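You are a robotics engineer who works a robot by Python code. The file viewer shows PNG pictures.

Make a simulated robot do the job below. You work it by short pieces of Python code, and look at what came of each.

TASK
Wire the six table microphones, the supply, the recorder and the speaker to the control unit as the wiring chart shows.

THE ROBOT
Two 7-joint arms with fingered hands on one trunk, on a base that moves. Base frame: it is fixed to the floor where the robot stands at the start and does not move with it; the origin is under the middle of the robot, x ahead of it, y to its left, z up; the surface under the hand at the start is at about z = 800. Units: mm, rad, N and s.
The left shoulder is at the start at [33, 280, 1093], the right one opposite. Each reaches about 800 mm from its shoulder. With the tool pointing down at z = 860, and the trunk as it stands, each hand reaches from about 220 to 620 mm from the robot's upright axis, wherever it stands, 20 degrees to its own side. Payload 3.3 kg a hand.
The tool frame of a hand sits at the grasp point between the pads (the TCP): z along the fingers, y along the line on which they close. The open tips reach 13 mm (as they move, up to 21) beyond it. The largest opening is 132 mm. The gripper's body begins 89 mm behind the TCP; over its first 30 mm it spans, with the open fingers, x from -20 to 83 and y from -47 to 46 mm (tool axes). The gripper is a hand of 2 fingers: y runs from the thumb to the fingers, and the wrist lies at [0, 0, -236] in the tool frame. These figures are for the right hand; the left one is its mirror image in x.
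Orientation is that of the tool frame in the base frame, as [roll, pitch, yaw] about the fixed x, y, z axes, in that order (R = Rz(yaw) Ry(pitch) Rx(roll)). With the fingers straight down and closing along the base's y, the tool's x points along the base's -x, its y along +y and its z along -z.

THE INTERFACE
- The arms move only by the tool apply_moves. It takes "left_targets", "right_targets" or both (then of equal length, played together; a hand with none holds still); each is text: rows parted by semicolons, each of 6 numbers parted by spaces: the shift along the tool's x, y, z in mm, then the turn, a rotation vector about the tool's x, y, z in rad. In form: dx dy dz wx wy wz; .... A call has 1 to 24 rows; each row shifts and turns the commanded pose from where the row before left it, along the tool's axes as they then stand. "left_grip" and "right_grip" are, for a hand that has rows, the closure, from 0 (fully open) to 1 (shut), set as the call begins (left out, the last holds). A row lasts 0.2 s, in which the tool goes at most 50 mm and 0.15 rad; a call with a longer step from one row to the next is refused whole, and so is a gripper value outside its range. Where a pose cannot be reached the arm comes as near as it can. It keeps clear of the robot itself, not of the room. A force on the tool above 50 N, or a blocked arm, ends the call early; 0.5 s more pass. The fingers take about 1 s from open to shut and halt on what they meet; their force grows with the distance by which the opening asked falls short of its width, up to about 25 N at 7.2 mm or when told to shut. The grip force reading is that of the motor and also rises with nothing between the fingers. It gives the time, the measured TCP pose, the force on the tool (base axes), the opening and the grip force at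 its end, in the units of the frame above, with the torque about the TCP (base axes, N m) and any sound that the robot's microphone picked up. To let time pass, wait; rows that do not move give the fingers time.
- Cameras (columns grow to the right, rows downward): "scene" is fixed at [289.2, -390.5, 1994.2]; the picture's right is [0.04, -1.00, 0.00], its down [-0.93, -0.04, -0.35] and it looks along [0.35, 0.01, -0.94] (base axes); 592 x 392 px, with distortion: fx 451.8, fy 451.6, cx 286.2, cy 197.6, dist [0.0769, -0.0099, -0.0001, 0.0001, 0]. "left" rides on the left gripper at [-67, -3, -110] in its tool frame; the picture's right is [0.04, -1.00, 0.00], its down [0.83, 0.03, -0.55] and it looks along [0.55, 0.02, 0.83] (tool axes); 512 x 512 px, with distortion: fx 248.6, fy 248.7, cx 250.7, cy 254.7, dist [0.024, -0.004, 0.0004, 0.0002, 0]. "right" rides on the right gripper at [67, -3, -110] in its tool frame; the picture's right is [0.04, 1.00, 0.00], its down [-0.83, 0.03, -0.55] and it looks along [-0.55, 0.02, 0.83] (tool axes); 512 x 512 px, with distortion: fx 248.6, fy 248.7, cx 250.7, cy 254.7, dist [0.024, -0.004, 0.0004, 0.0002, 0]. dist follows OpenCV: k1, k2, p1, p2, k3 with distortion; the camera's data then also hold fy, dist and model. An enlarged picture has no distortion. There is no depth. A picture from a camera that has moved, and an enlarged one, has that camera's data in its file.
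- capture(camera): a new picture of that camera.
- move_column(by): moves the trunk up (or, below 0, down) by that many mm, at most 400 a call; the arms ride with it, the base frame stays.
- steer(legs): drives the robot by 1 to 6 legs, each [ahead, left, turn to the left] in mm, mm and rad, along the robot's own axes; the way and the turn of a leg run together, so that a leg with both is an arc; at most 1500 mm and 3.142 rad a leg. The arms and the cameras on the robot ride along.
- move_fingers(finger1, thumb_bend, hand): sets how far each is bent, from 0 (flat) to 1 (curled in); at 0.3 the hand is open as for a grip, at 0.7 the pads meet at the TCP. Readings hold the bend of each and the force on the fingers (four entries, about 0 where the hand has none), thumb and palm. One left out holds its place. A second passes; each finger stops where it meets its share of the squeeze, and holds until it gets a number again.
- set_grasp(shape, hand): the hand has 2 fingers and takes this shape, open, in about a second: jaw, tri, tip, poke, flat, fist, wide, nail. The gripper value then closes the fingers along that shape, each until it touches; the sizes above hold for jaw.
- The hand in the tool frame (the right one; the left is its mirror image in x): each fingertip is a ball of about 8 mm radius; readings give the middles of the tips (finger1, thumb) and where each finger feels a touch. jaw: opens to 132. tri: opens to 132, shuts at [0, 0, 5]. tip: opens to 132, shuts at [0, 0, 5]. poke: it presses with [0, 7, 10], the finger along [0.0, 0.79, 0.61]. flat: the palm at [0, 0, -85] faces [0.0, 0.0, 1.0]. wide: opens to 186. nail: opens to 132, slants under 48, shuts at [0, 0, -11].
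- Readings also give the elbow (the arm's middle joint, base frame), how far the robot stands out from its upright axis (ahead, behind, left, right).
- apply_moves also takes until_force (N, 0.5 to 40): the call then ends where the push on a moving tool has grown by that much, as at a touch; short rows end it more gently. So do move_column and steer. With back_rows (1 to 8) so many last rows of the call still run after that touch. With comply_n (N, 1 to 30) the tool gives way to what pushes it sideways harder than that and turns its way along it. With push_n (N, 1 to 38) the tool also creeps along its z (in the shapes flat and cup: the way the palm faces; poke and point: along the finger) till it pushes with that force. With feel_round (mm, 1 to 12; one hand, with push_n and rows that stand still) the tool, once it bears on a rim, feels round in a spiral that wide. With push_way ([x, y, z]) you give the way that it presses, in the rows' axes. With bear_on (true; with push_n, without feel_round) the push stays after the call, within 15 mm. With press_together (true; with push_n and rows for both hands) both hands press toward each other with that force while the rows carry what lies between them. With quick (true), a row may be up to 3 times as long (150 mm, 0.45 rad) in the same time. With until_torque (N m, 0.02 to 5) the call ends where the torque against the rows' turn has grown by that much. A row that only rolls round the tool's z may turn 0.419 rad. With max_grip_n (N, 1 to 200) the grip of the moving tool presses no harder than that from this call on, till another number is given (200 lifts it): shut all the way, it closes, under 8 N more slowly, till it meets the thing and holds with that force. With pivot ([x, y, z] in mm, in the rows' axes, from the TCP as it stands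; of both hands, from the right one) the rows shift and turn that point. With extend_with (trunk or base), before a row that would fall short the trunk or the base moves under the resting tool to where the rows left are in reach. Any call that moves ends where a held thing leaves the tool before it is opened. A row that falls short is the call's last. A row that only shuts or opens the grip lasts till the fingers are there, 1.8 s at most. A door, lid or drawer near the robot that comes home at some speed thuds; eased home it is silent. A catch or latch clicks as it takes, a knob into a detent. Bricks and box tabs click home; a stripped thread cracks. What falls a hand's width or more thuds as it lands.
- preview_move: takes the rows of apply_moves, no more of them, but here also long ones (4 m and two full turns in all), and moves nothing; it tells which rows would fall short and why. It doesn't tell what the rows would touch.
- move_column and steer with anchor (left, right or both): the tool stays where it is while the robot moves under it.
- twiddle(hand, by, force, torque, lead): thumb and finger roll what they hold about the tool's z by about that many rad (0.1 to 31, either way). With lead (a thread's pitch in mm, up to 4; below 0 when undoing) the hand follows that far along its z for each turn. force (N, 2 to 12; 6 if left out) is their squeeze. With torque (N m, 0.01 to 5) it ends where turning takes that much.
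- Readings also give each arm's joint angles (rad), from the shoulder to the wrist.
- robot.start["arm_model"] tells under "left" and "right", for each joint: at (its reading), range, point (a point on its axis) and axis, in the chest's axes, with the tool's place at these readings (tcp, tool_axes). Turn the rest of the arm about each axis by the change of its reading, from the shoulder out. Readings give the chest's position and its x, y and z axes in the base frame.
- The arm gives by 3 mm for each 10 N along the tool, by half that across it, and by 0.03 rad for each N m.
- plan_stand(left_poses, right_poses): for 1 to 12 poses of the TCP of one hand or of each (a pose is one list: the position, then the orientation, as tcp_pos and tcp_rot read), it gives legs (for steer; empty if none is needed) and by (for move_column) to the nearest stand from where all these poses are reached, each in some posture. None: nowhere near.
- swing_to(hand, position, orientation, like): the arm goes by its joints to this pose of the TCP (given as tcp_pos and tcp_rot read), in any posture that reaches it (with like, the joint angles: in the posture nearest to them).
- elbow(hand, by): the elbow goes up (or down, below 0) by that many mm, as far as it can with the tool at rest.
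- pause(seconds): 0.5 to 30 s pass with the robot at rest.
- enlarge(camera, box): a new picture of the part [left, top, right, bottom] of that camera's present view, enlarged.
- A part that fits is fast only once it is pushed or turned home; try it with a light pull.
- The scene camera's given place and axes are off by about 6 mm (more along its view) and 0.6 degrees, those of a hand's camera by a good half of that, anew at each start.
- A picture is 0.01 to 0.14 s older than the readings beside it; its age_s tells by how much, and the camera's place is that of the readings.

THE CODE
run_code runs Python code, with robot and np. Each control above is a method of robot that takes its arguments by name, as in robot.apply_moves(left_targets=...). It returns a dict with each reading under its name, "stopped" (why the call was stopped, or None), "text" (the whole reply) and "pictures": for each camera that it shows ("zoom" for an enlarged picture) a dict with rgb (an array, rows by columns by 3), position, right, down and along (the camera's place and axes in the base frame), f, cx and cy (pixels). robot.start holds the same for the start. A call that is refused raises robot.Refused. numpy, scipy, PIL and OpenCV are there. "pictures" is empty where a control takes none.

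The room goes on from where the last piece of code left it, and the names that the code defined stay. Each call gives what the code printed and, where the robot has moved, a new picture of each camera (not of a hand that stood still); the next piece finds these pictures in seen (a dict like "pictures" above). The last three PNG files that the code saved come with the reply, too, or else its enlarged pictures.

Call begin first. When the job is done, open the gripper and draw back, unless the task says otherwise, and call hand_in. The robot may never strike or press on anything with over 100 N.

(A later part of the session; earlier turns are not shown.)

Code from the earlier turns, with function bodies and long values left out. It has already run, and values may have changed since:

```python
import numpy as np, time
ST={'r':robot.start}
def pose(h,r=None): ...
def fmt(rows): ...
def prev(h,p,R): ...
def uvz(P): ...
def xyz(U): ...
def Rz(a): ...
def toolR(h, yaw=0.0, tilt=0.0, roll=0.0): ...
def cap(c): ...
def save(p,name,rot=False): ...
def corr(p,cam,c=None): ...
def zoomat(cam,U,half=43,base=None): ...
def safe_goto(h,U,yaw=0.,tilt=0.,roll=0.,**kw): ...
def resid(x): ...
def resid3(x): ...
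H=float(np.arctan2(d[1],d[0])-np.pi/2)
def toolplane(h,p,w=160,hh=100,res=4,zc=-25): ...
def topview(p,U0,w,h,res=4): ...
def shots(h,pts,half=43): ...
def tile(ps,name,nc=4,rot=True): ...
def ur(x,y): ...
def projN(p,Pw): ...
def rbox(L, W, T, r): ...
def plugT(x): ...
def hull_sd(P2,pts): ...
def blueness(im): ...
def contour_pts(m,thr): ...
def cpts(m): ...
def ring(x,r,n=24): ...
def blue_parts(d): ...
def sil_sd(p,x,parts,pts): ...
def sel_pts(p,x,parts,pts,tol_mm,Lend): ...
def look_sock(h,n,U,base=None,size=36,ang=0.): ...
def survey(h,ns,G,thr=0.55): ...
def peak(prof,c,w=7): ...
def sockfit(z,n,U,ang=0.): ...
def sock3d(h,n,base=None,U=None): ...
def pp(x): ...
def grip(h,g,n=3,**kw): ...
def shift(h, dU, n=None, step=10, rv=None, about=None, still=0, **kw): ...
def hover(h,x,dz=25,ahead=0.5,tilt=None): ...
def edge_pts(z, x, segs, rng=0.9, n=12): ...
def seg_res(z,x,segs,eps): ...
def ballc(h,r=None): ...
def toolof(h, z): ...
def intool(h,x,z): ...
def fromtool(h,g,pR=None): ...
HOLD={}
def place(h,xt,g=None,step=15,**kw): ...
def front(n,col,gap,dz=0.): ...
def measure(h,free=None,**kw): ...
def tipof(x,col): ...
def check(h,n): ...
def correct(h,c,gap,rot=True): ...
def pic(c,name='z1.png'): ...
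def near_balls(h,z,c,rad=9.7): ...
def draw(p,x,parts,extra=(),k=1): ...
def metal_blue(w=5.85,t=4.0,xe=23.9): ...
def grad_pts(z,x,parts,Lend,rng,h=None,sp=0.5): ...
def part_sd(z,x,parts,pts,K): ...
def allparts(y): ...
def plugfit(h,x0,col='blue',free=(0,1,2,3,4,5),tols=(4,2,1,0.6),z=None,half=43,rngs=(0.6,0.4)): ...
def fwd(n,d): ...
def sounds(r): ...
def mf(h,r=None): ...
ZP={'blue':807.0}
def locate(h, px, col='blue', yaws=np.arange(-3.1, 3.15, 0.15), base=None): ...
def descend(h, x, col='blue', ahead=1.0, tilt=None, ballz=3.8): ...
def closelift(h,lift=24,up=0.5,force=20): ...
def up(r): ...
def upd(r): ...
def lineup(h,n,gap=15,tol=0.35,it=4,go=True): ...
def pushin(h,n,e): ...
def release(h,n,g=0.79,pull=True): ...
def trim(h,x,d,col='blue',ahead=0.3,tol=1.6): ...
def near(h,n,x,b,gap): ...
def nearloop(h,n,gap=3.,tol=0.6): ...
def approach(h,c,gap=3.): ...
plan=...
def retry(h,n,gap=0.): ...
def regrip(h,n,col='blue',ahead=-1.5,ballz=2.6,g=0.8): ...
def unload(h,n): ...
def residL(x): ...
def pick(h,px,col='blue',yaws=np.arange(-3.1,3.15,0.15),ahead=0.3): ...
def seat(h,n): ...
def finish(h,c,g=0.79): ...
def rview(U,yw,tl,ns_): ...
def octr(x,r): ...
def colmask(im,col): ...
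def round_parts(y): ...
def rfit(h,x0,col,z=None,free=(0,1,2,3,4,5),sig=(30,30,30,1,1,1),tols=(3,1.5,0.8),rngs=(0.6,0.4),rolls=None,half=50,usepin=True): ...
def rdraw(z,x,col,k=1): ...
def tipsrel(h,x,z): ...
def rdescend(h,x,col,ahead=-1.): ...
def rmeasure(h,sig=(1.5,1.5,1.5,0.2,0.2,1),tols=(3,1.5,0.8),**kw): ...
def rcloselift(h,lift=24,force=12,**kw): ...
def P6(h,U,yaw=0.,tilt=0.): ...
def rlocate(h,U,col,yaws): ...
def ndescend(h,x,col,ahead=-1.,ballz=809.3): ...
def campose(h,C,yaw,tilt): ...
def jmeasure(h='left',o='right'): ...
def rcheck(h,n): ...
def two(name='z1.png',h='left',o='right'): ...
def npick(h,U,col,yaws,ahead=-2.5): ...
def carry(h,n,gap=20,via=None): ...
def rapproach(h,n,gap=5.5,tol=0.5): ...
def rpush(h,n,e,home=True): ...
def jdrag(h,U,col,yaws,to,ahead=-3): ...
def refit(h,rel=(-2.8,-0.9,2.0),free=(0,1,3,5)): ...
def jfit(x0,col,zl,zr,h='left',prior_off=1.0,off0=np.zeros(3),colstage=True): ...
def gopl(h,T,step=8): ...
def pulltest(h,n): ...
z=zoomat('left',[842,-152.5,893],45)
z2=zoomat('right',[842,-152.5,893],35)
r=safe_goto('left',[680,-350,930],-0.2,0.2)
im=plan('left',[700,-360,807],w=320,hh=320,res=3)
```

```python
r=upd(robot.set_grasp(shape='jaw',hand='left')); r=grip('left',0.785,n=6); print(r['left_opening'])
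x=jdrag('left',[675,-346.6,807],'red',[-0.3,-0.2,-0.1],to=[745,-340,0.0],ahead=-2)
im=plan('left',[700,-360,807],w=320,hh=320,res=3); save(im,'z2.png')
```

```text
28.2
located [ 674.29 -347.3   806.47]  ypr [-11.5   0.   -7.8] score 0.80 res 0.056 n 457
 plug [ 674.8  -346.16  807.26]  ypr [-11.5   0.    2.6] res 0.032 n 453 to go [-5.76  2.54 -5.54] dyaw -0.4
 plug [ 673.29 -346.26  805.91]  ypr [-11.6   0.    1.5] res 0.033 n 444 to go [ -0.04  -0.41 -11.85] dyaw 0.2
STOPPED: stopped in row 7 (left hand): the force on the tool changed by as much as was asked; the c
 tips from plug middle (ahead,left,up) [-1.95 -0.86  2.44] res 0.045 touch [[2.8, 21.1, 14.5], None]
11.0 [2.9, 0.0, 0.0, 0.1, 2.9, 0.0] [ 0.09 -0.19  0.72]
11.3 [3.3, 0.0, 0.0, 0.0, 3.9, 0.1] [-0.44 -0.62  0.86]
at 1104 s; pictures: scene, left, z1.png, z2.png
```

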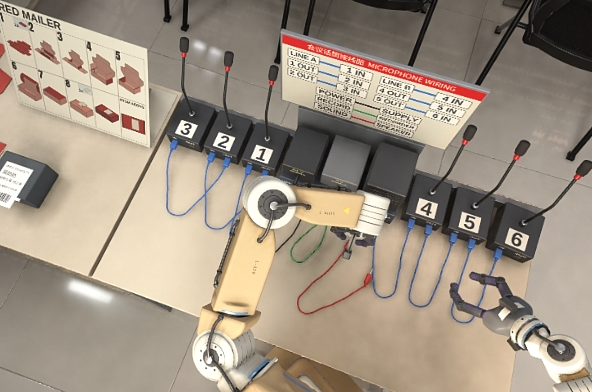

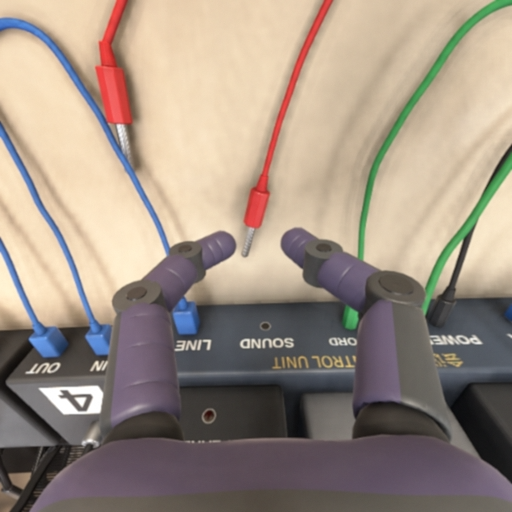

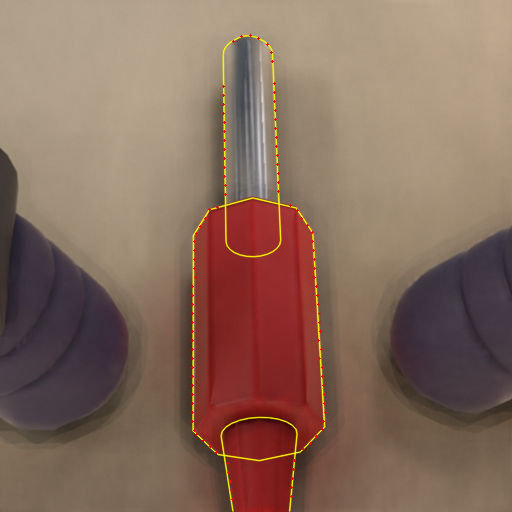

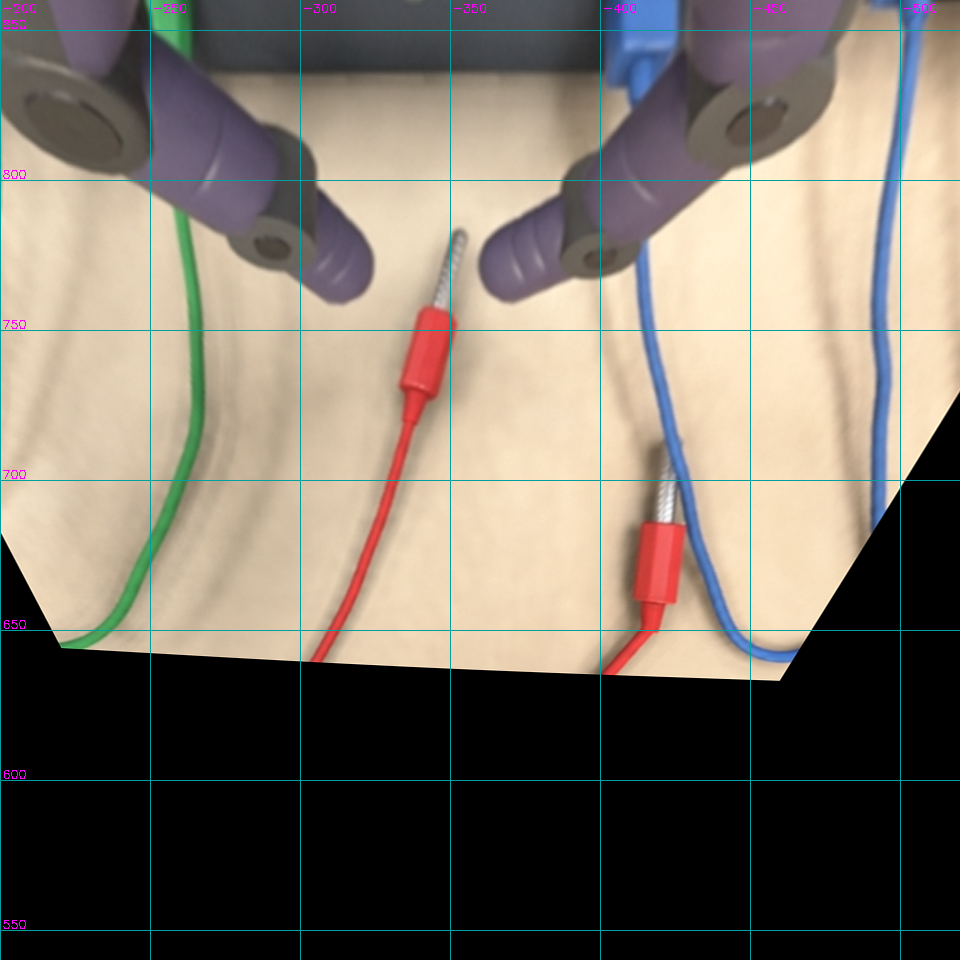

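```python
def npick2(h,U,col,yaws,ahead=-2.5,tilt=0.2,dmax=4.2):
    x,z=rlocate(h,U,col,yaws)
    def tcp(dz):
        R=toolR(h,x[3],tilt); t=np.array(ST['r'][h+'_fingertips']).mean(0)
        return np.array([x[0]+ahead*np.cos(x[3]),x[1]+ahead*np.sin(x[3]),809+dz])-uvz(R@np.array([0,t[1],t[2]]))
    r=safe_goto(h,tcp(48),x[3],tilt)
    if r is None or r.get('stopped'): return None
    r=safe_goto(h,tcp(28),x[3],tilt); r=upd(robot.pause(seconds=0.5))
    x,z,d=ndescend(h,x,col,ahead=ahead,ballz=808.8)
    if d[2]>dmax or abs(d[1])>2.5: print('odd',d); return None
    return x,d
def nclose(h,col):
    r=upd(robot.apply_moves(**{h+'_targets':fmt([[0]*6]*8),h+'_grip':1.0},max_grip_n=5,push_n=3)); print(r[h+'_opening'],r[h+'_finger forces'],r.get(h+'_touch'))
    r=shift(h,[0,0,8],n=1,still=2)
    if r.get('stopped'): return None
    for F in (9,15):
        r=grip(h,1.0,n=6,max_grip_n=F)
        if r.get('stopped'): return None
    r=shift(h,[0,0,14],step=5,still=2); print(r[h+'_opening'],r[h+'_finger forces'],r.get(h+'_touch'))
    if r.get('stopped'): return None
    b=cap(h); x0=fromtool(h,HOLD[h]['g'],toolof(h,corr(b,h)))
    z=corr(zoomat(h,x0[:3]+[10,0,0],72,base=b),h)
    x,e,nn,z=rfit(h,x0,col,z=z,free=(0,1,2,3,4,5),tols=(3,1.5,0.8),rngs=(1.0,0.6,0.4)); HOLD[h]['g']=intool(h,x,z); print('held',pp(x),e,nn,tipsrel(h,x,z)[1])
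    save(rdraw(z,x,col),'z2.png'); return x
r=safe_goto('left',[700,-350,930],-0.25,0.2)
r=upd(robot.set_grasp(shape='nail',hand='left')); r=grip('left',0.815,n=6); print(r['left_opening'],r['left_fingertips'])
r=safe_goto('left',[730,-338,880],-0.28,0.2)
o=npick2('left',[743,-342,807],'red',[-0.38,-0.28,-0.18]); print(o)
two('z2.png')
```

```text
23.7 [[0.1, 20.4, -11.0], [0.2, -21.5, -10.6]]
located [ 742.31 -340.94  806.47]  ypr [-15.3   0.    2.7] score 0.78 res 0.032 n 434
 plug [ 742.9  -341.2   806.57]  ypr [-15.3   0.    2. ] res 0.039 n 397 to go [ -1.47   0.59 -14.71] dyaw -0.1
 plug [ 741.28 -340.7   805.77]  ypr [-15.2   0.    1.8] res 0.045 n 373 to go [  1.76  -1.05 -13.02] dyaw -0.1
STOPPED: stopped in row 7 (left hand): the force on the tool changed by as much as was asked; the c
 tips from plug middle (ahead,left,up) [-2.25 -0.95  2.41] res 0.042 touch None [0.0, 0.1, 0.0, 0.1, 0.0, 0.0]
(array([ 741.11, -341.67,  804.82,   -0.27,    0.  ,    0.03]), array([-2.25, -0.95,  2.41]))
at 1117 s; pictures: scene, left, z1.png, z2.png
```

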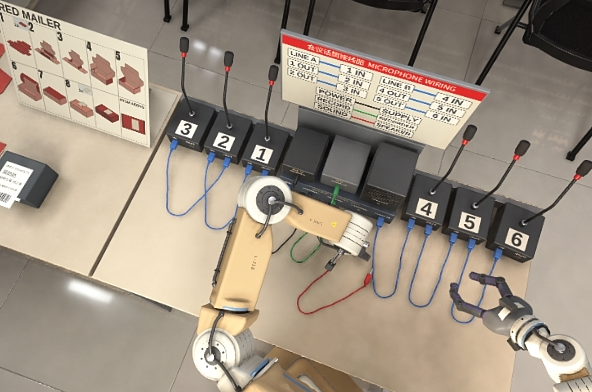

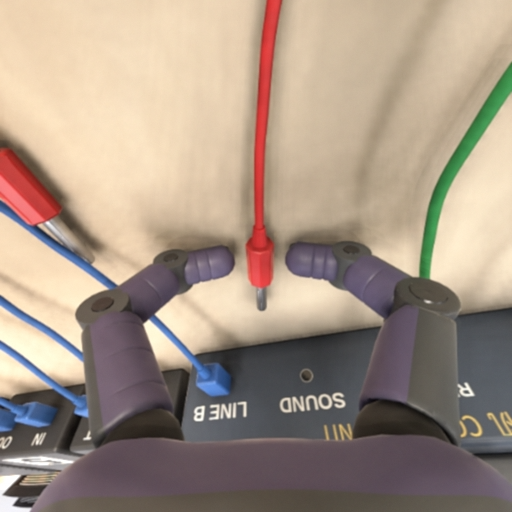

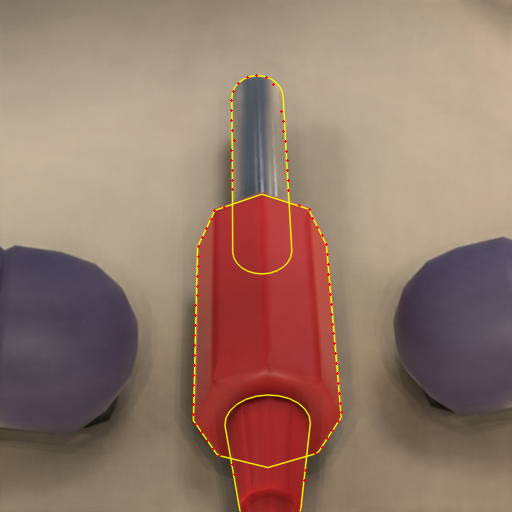

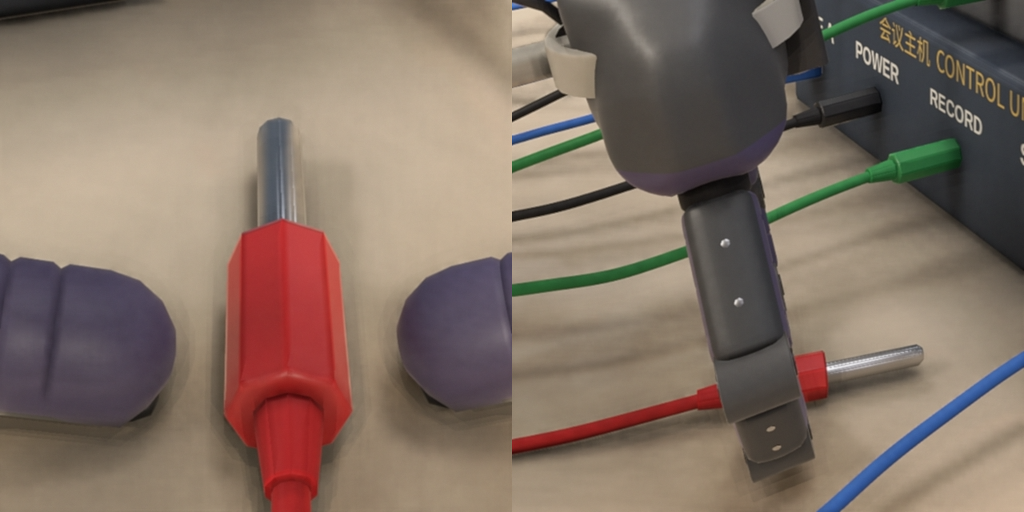

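```python
x=nclose('left','red')
if x is not None:
    x,zl,b=jmeasure()
```

```text
10.7 [4.5, 0.0, 0.1, 0.0, 5.5, 0.1] [[0.3, 6.0, -11.0], [-0.6, -6.9, -9.1]]
7.4 [13.0, 0.0, 0.0, 0.1, 13.1, 0.0] [[0.1, 6.2, -11.0], [-0.3, -8.2, -9.9]]
held [ 742.3  -338.87  826.6 ]  ypr [-15.5   0.3  -0.1] 0.03629764693824583 220 [-2.59 -1.11  2.67]
joint [ 742.48 -338.94  826.42]  ypr [-15.5   0.5   0.8] off [1.79 0.57 1.33] inliers 552 of 611
tips rel [-2.79 -1.1   2.85]
at 1124 s; pictures: scene, left, z2.png, z1.png
```

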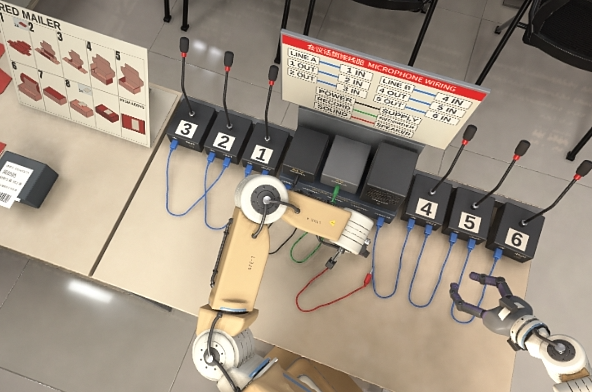

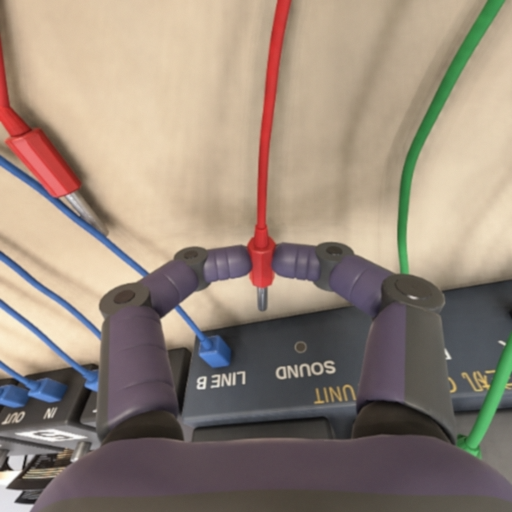

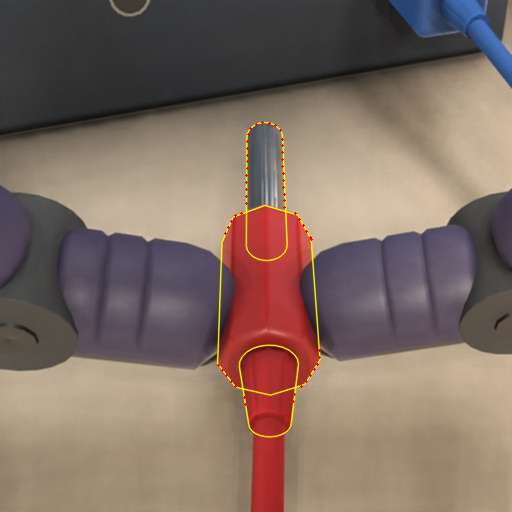

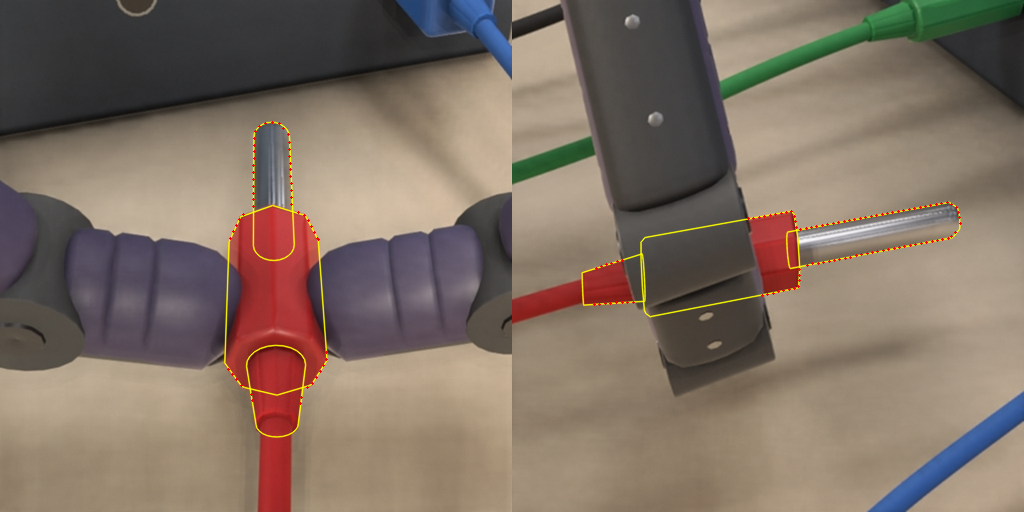

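```python
f=front('sound','red',19); r=gopl('left',f[:4],step=4)
x,zl,b=jmeasure()
e=rapproach('left','sound',gap=6.5); print(e)
z2=zoomat('right',[820,-338,920],150); save(np.ascontiguousarray(z2['rgb'][::-1,::-1]),'z2.png')
```

```text
[ 777.57 -341.61  821.8 ] [-0.02  0.15  0.33] [13.0, 0.0, 0.0, 0.0, 13.1, 0.0]
joint [ 777.99 -340.65  828.75]  ypr [-0.4  0.6 -0.5] off [-2.32  0.74 -0.81] inliers 186 of 285
tips rel [-2.06 -1.09  2.1 ]
plug [ 777.99 -340.65  828.75]  ypr [-0.4  0.6 -0.5] res 0.036 | socket [ 839.84 -337.64  828.35] 0.74 socket-tip [19.16  3.28 -0.81]
plug [ 790.22 -337.4   829.58]  ypr [-0.4  0.6 -0.5] res 0.055 | socket [ 840.68 -337.41  830.44] 0.63 socket-tip [7.77 0.32 0.38]
[7.77 0.32 0.38]
at 1129 s; pictures: scene, left, z1.png, z2.png
```

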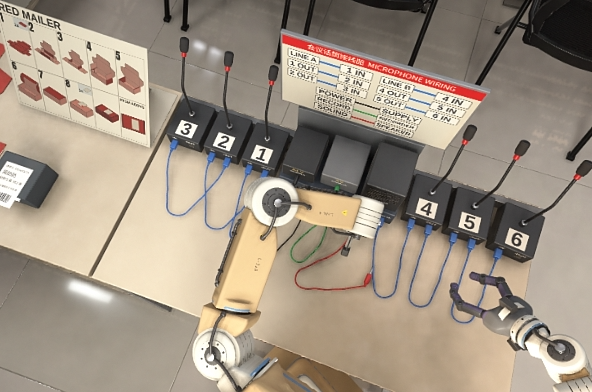

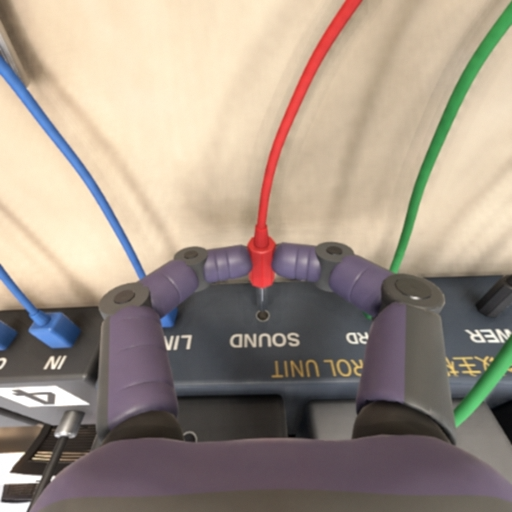

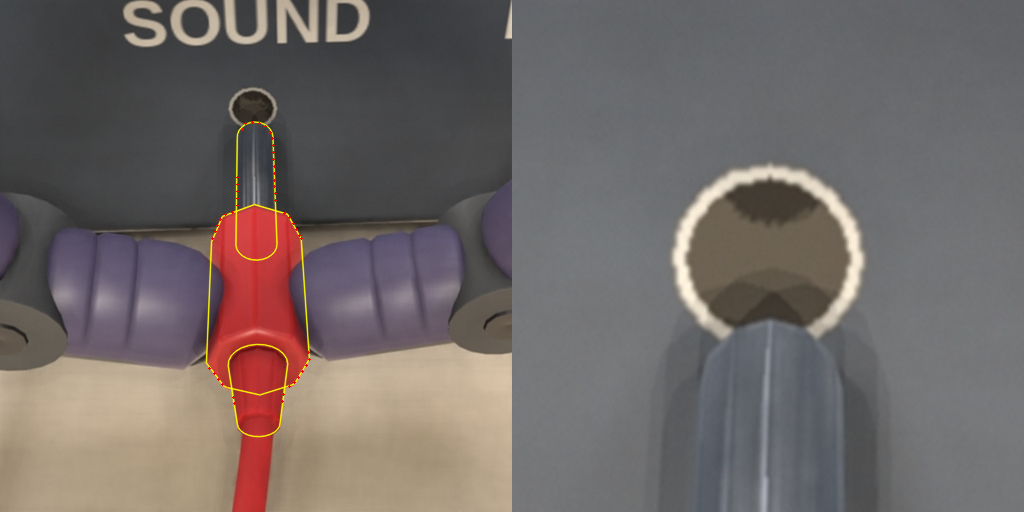

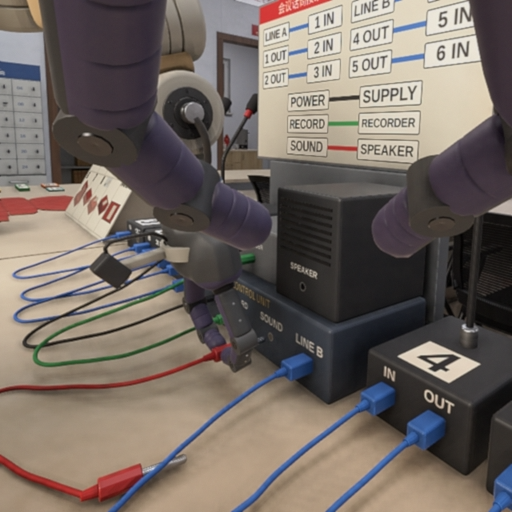

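```python
u00=uvz(pose('left')[0])[0]
r=shift('left',[e[0]+12,0,0],step=1,until_force=4); print('depth %.1f'%(uvz(pose('left')[0])[0]-u00-e[0]),mf('left'),r['left_finger forces'])
two('z2.png')
```

```text
STOPPED: stopped in row 20 (left hand): the force on the tool changed by as much as was asked; the 
depth 13.8 [1.08 0.88 1.1 ] [13.5, 0.1, 0.0, 0.1, 13.6, 0.1]
at 1133 s; pictures: scene, left, z2.png
```

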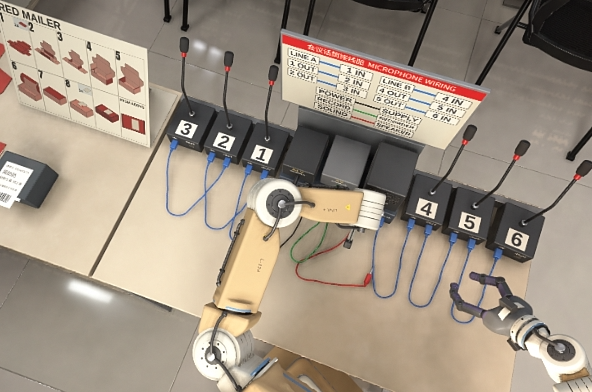

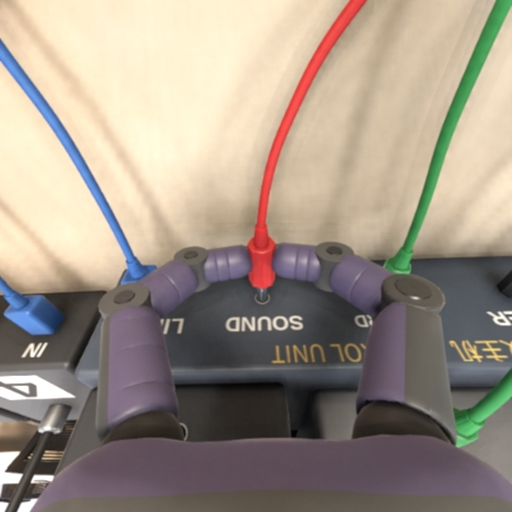

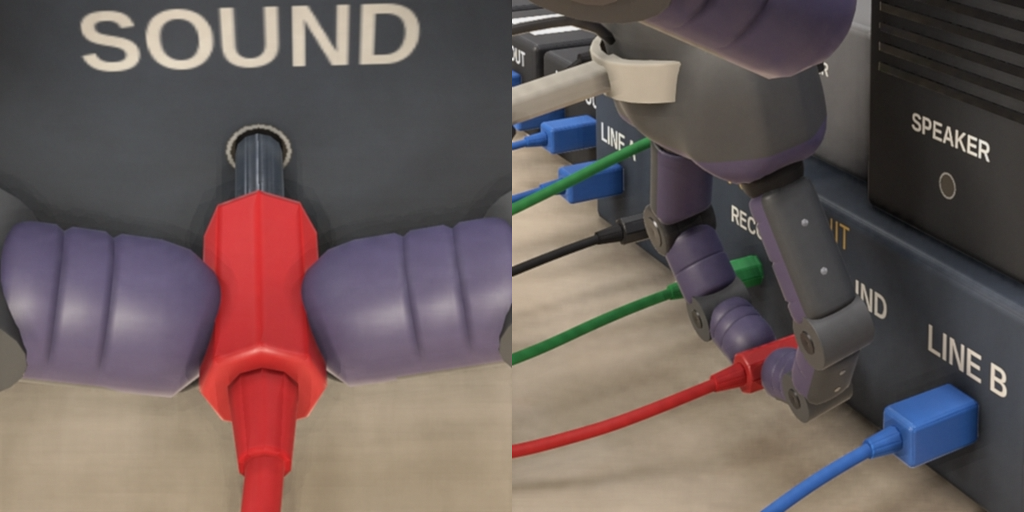

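```python
r=shift('left',[12,0,0],step=0.8,until_force=9); print('depth %.1f'%(uvz(pose('left')[0])[0]-u00-e[0]),mf('left'),r['left_finger forces'],r['left_moment'])
two('z1.png')
z2=zoomat('right',[830,-338,940],90); save(np.ascontiguousarray(z2['rgb'][::-1,::-1]),'z2.png')
```

```text
STOPPED: stopped in row 16 (left hand): the force on the tool changed by as much as was asked; the 
depth 18.9 [-1.64  0.21  1.5 ] [14.1, 0.0, 0.1, 0.0, 14.4, 0.1] [-0.03, -0.02, 0.03]
at 1137 s; pictures: scene, left, z1.png, z2.png
```

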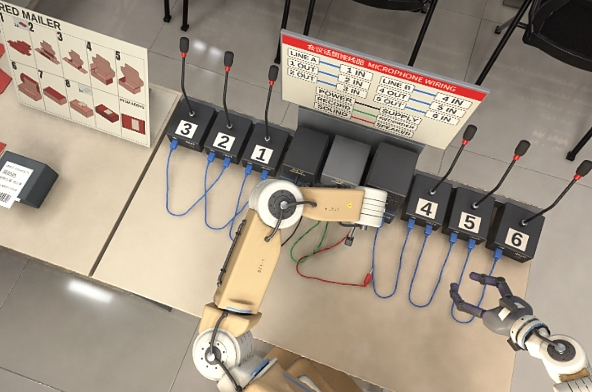

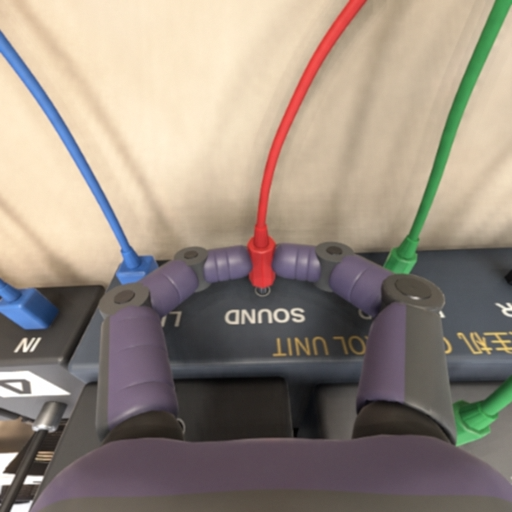

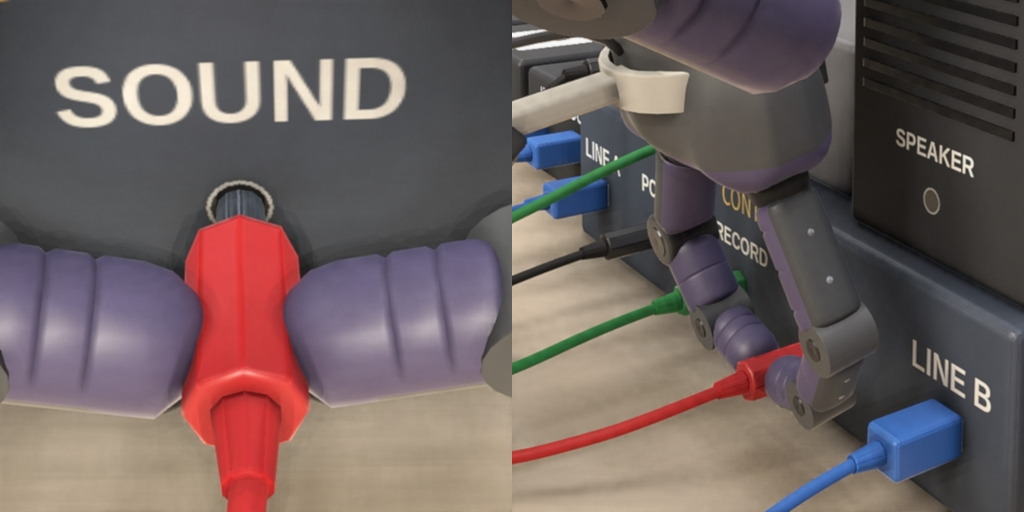

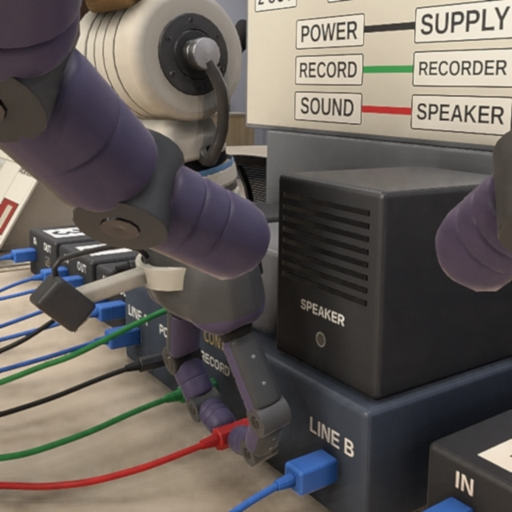

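```python
r=grip('right',0.45,n=5)
r=safe_goto('right',campose('right',[740,-690,1030],1.25,0.9),1.25,0.9)
z2=zoomat('right',[835,-338,950],70); z3=zoomat('right',[830,-338,840],40)
save(np.hstack([np.ascontiguousarray(z2['rgb'][::-1,::-1]),np.ascontiguousarray(z3['rgb'][::-1,::-1])]),'z2.png')
print(ST['r']['left_touch'] if 'left_touch' in ST['r'] else None, ST['r']['left_finger forces'])
```

```text
NOT REACHABLE [ 777.18 -567.31 1014.22] 1.25 0.9 0.0 right hand would fall short: row 2 (row 2: the arm is stretched; short by 19.0 mm and 0.087 rad; no clear posture reaches the last pose from here; it does with the base 100.0 mm ahead and 0.0 to the left; it does with the tool turned by [-0.192, -0.262, -0.419] rad about the base axes; with extend_with the robot looks for a place from which the rows are in reach)
right fingertips at the last pose, as now bent (base frame): [[532.0, -748.0, 1012.0], [603.0, -801.0, 1013.0]]
[[0.2, 5.8, -10.6], [-0.4, -8.1, -10.8]] [14.2, 0.0, 0.0, 0.0, 14.3, 0.0]
at 1139 s; pictures: scene, right, z2.png
```

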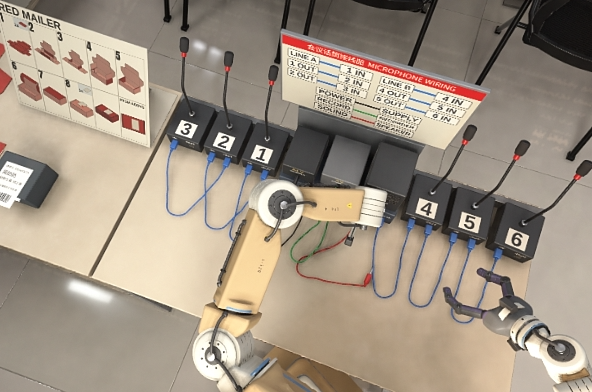

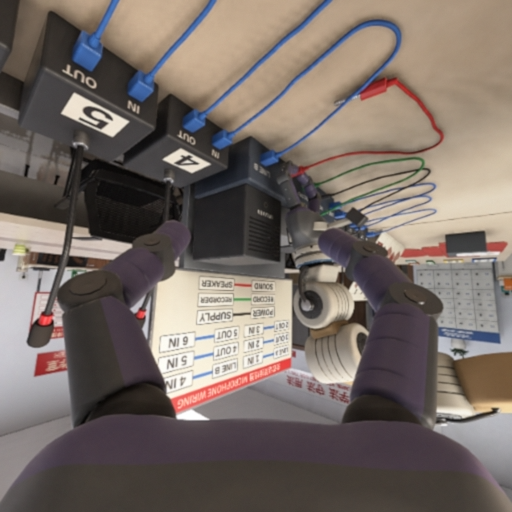

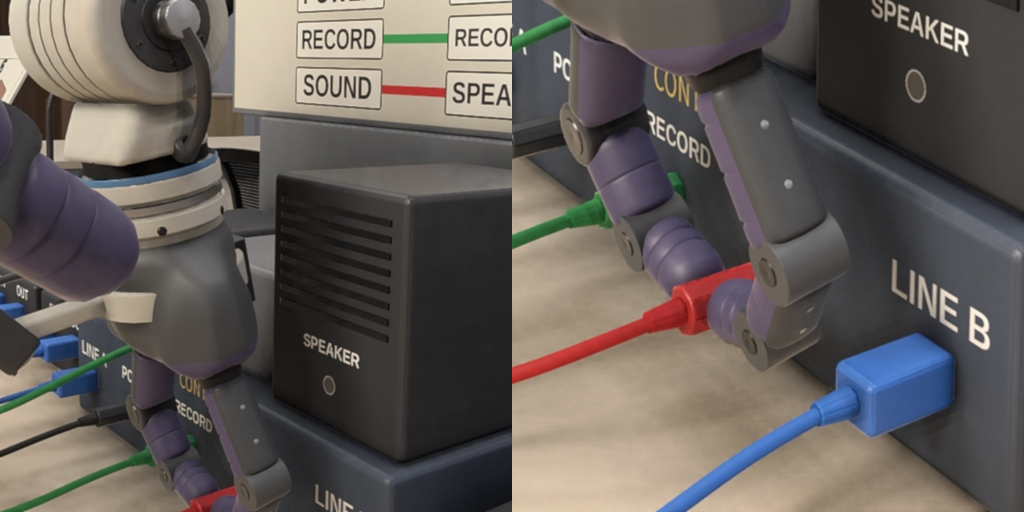

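```python
for i in range(14):
    r=shift('left',[1.2,0,0],n=1,still=3)
    d=uvz(pose('left')[0])[0]-u00-e[0]; F=mf('left')
    print('depth %.1f'%d,F,r['left_finger forces'],r.get('heard'))
    if F[0]<-12 or np.abs(F[1:]).max()>6 or d>33 or r.get('stopped'): break
two('z1.png')
```

```text
depth 19.0 [-4.54  0.71  1.44] [14.0, 0.1, 0.0, 0.1, 14.9, 0.1] None
depth 19.2 [-6.73  0.4   1.78] [14.1, 0.1, 0.0, 0.1, 14.6, 0.0] None
depth 21.3 [-9.36  0.95  1.54] [14.0, 0.1, 0.0, 0.1, 15.6, 0.0] None
depth 21.5 [-10.47   1.45   2.24] [14.0, 0.0, 0.0, 0.1, 16.0, 0.1] None
depth 24.8 [-8.76  1.03  2.22] [14.2, 0.0, 0.0, 0.0, 15.3, 0.0] None
depth 25.9 [-7.95 -0.36  1.2 ] [14.6, 0.0, 0.0, 0.1, 14.8, 0.0] None
depth 27.3 [-7.91 -0.25  1.57] [14.7, 0.1, 0.0, 0.0, 14.5, 0.0] None
depth 28.7 [-6.96  0.7   0.38] [14.1, 0.1, 0.1, 0.0, 14.8, 0.1] None
depth 29.3 [-7.2   1.42 -0.01] [13.5, 0.1, 0.0, 0.0, 15.0, 0.0] None
HEARD: snap
depth 31.0 [-7.48  1.26  0.71] [13.6, 0.1, 0.0, 0.0, 15.4, 0.0] snap
depth 30.9 [-10.     1.75   1.23] [13.6, 0.0, 0.0, 0.0, 15.8, 0.0] None
depth 31.3 [-12.84   1.8    1.48] [13.9, 0.0, 0.1, 0.0, 16.1, 0.0] None
at 1149 s; pictures: scene, left, z1.png
```

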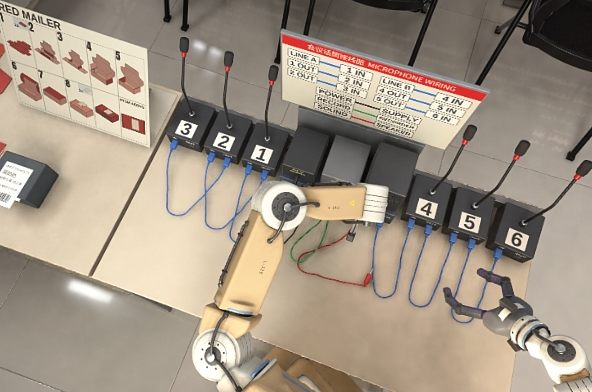

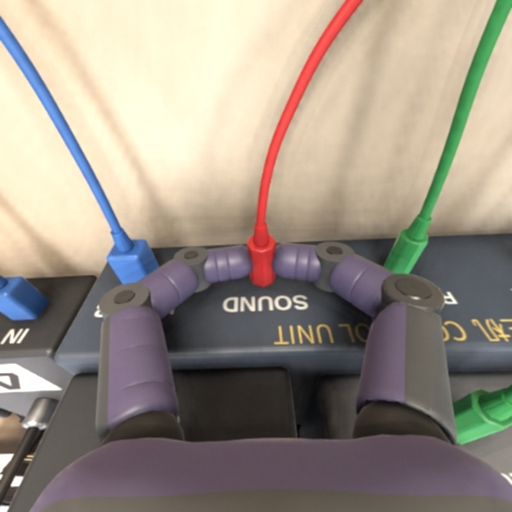

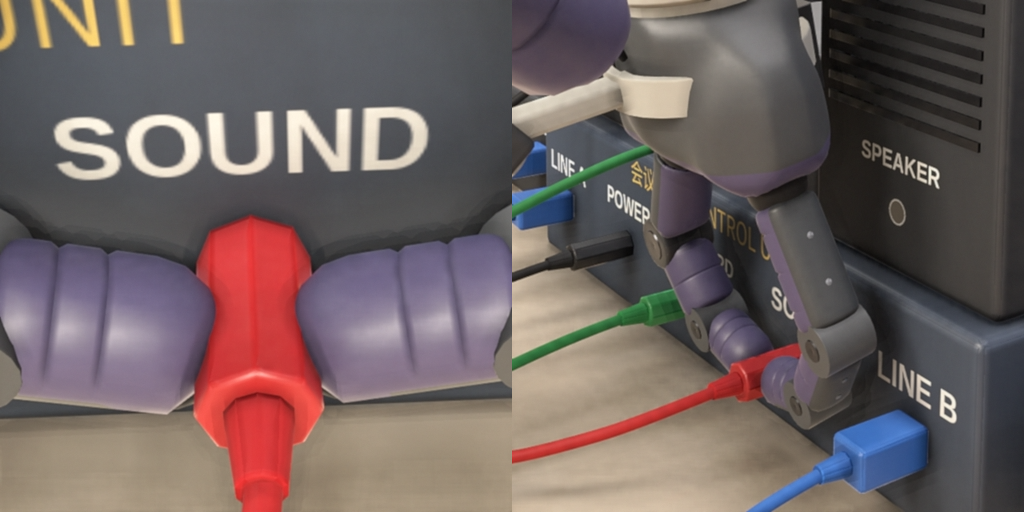

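```python
pulltest('left','sound'); unload('left','sound')
r=grip('left',0.85); print(r['left_opening'],r['left_finger forces'])
r=shift('left',[-8,0,5],step=3,still=2,until_force=4)
r=shift('left',[-22,0,30],step=6,still=2,until_force=5); print(r.get('stopped'))
z=zoomat('left',[830,-338,829],45); z2=zoomat('right',[830,-338,829],35)
save(np.hstack([np.ascontiguousarray(z['rgb'][::-1,::-1]),np.ascontiguousarray(z2['rgb'][::-1,::-1])]),'z1.png')
r=shift('left',[-80,-20,50],step=12)
r=safe_goto('left',[670,-390,920],-0.1,0.2)
im=plan('left',[680,-380,807],w=320,hh=320,res=3); save(im,'z2.png')
z2=zoomat('right',[680,-420,807],50); save(np.ascontiguousarray(z2['rgb'][::-1,::-1]),'z3.png')
```

```text
pull [1.73 0.73 2.37] moved -0.2
repush [-5.25  0.84  1.9 ]
unloaded [-3.23 -0.    3.64]
19.7 [0.0, 0.1, 0.0, 0.0, 0.0, 0.0]
None
at 1166 s; pictures: scene, left, z1.png, z2.png, z3.png
```

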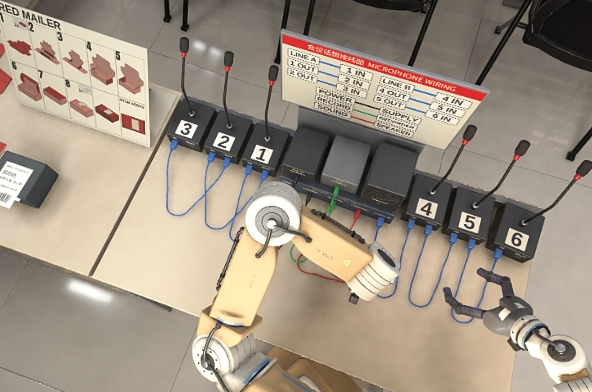

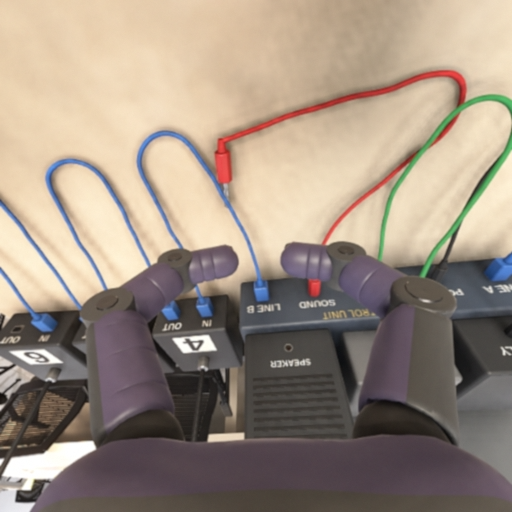

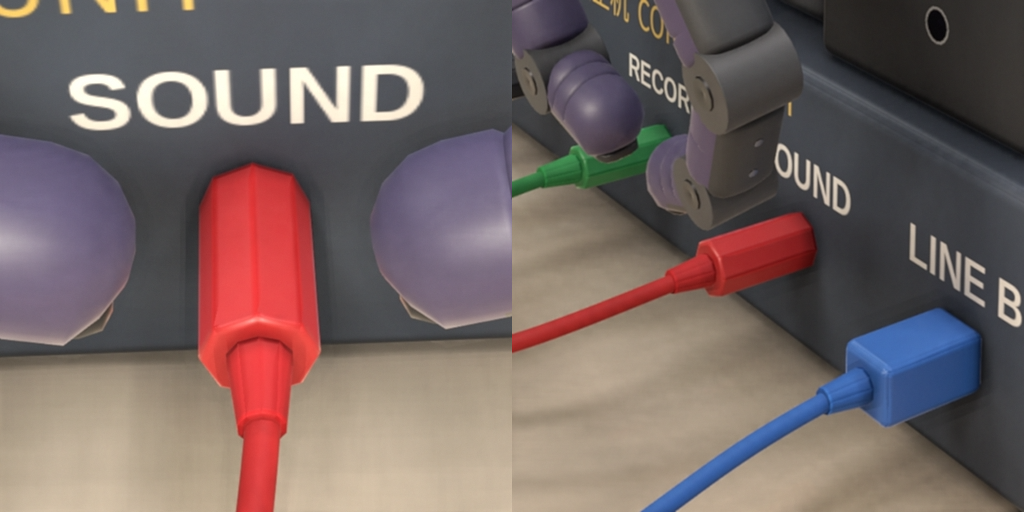

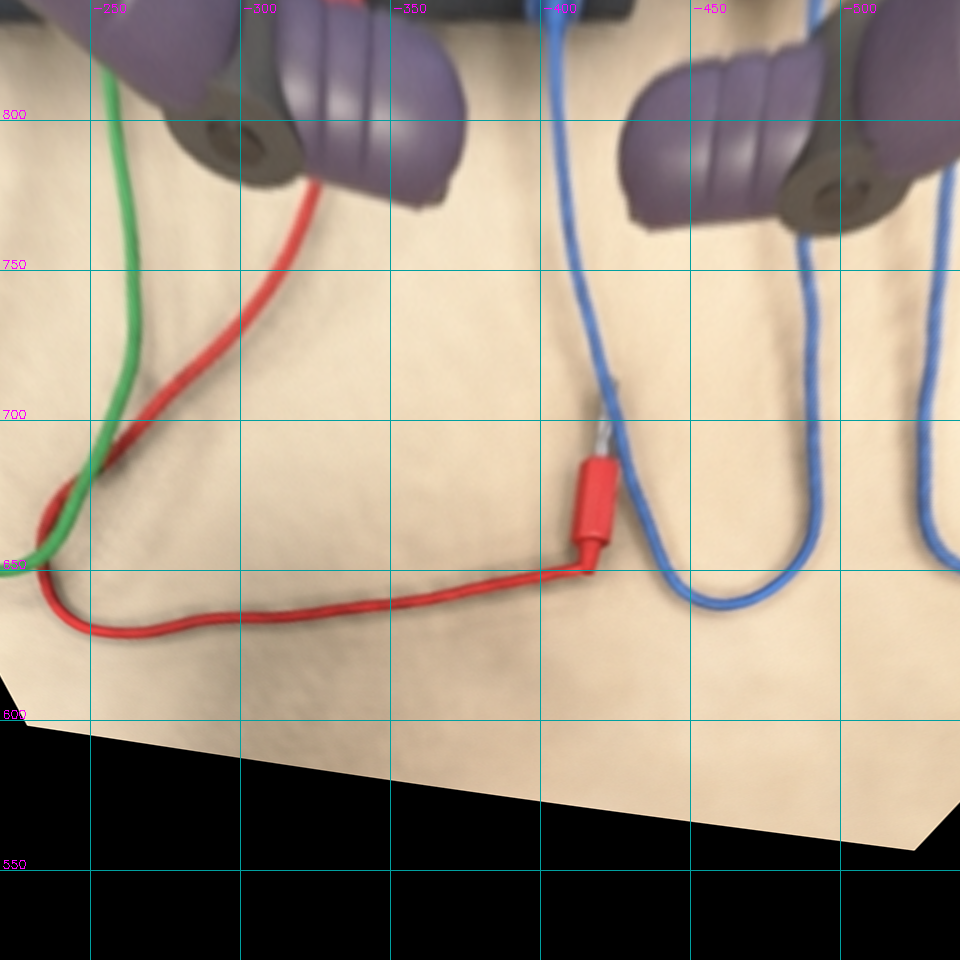

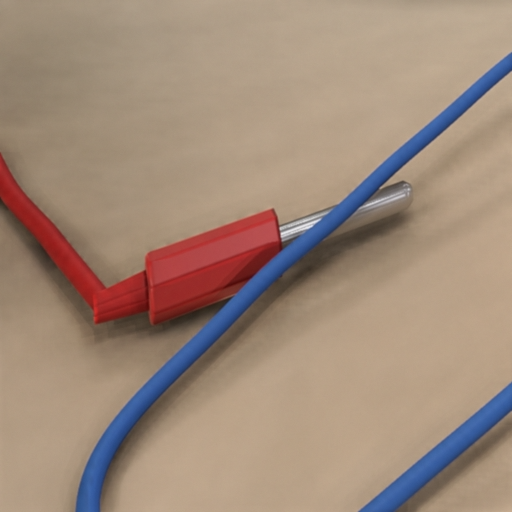

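```python
r=upd(robot.set_grasp(shape='jaw',hand='left')); r=grip('left',0.835,n=6); print(r['left_opening'],r['left_fingertips'])
h='left'; col='red'
x,z=rlocate(h,[673,-418.5,807],col,[-0.2,-0.1,0.0])
r=hover(h,x,dz=50,ahead=-10,tilt=0.2)
r=hover(h,x,dz=24,ahead=-10,tilt=0.2); r=upd(robot.pause(seconds=0.5))
def align(h,x,col,rel,step=4):
    x,e,n,z=rfit(h,np.r_[x[:2],ZP[col],x[3],0,x[5]],col,free=(0,1,2,3,5),sig=(30,30,1,1,1,1))
    B,d=tipsrel(h,x,z); p,R=toolof(h,z)
    ty=Rz(-H)@R[:,1]*(1 if h=='right' else -1); dyaw=(x[3]-np.arctan2(-ty[0],ty[1])+np.pi)%(2*np.pi)-np.pi
    print(' plug',pp(x),'res %.3f n %d'%(e,n),'tips rel',d,'dyaw %.1f'%np.degrees(dyaw))
    save(rdraw(z,x,col),'z1.png')
    if rel is not None: r=shift(h,Rz(x[3])@(np.array(rel)-d),rv=[0,0,dyaw],step=step,still=2,until_force=3)
    return x,z,d
x,z,d=align(h,x,col,[-10,0,14])
x,z,d=align(h,x,col,None)
two('z2.png')
```

```text
21.2 [[-0.9, 17.6, 5.1], [0.9, -18.8, 5.3]]
located [ 672.08 -418.4   806.47]  ypr [-6.9  0.   5.7] score 0.79 res 0.024 n 426
 plug [ 672.51 -417.89  806.19]  ypr [-6.9  0.   6.1] res 0.056 n 351 tips rel [-11.32  -0.97  25.54] dyaw 0.2
 plug [ 672.   -418.14  807.38]  ypr [-6.8  0.   3.6] res 0.029 n 327 tips rel [-8.93  0.89 12.33] dyaw 0.2
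at 1173 s; pictures: scene, left, z1.png, z2.png
```

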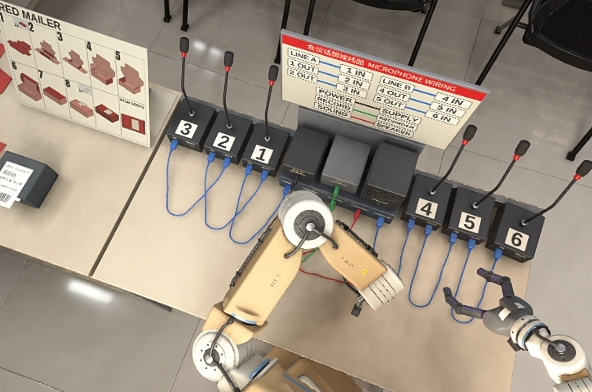

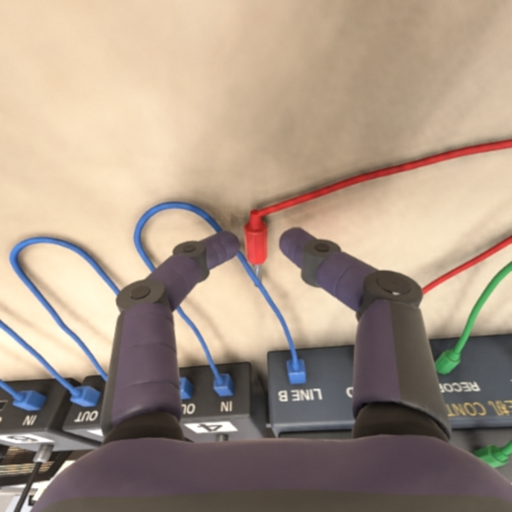

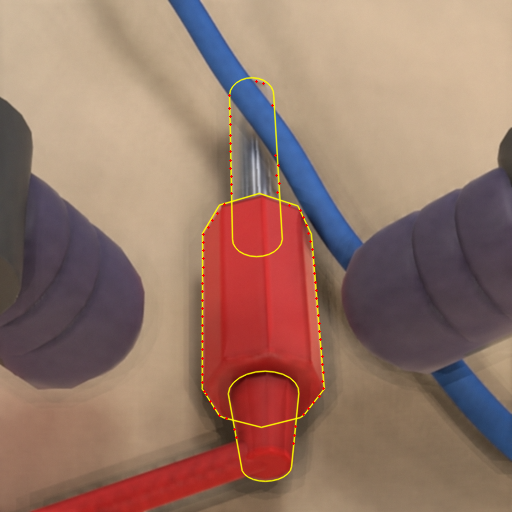

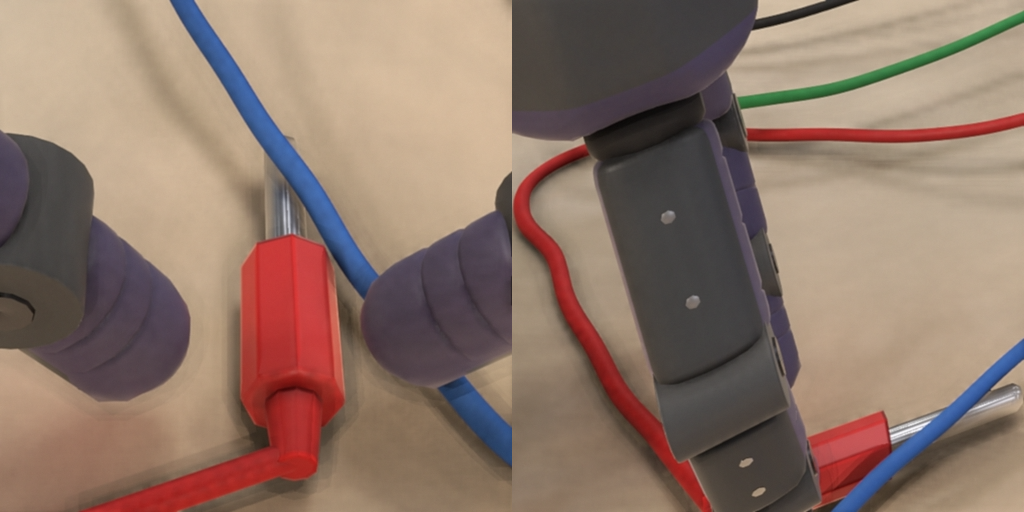

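```python
r=shift(h,[0,0,-14],step=0.7,until_force=2.5)
x,z,d=align(h,x,col,None); print(r.get(h+'_touch'),r[h+'_finger forces'])
if d[2]<4:
    r=shift(h,[0,0,1.0],n=1,still=1)
    r=shift(h,Rz(x[3])@[-3-d[0],-0.5-d[1],0],step=2,still=2,until_force=4)
    r=shift(h,[0,0,-4],step=0.7,until_force=2.5)
    x,z,d=align(h,x,col,None); print(r.get(h+'_touch'),r[h+'_finger forces'])
two('z2.png')
```

```text
STOPPED: stopped in row 16 (left hand): the force on the tool changed by as much as was asked; the 
 plug [ 671.27 -417.64  806.24]  ypr [-6.7  0.   4.1] res 0.035 n 324 tips rel [-8.61  1.09  2.47] dyaw 0.3
[None, [-5.1, -21.7, 14.3]] [0.1, 0.1, 0.0, 0.0, 1.4, 0.0]
STOPPED: stopped in row 4 (left hand): the force on the tool changed by as much as was asked; the c
 plug [ 672.24 -417.37  807.08]  ypr [-6.7  0.   3.4] res 0.028 n 347 tips rel [-3.62 -0.82  2.67] dyaw 0.4
[None, [-5.2, -22.0, 14.3]] [0.0, 0.0, 0.1, 0.1, 1.4, 0.0]
at 1180 s; pictures: scene, left, z1.png, z2.png
```

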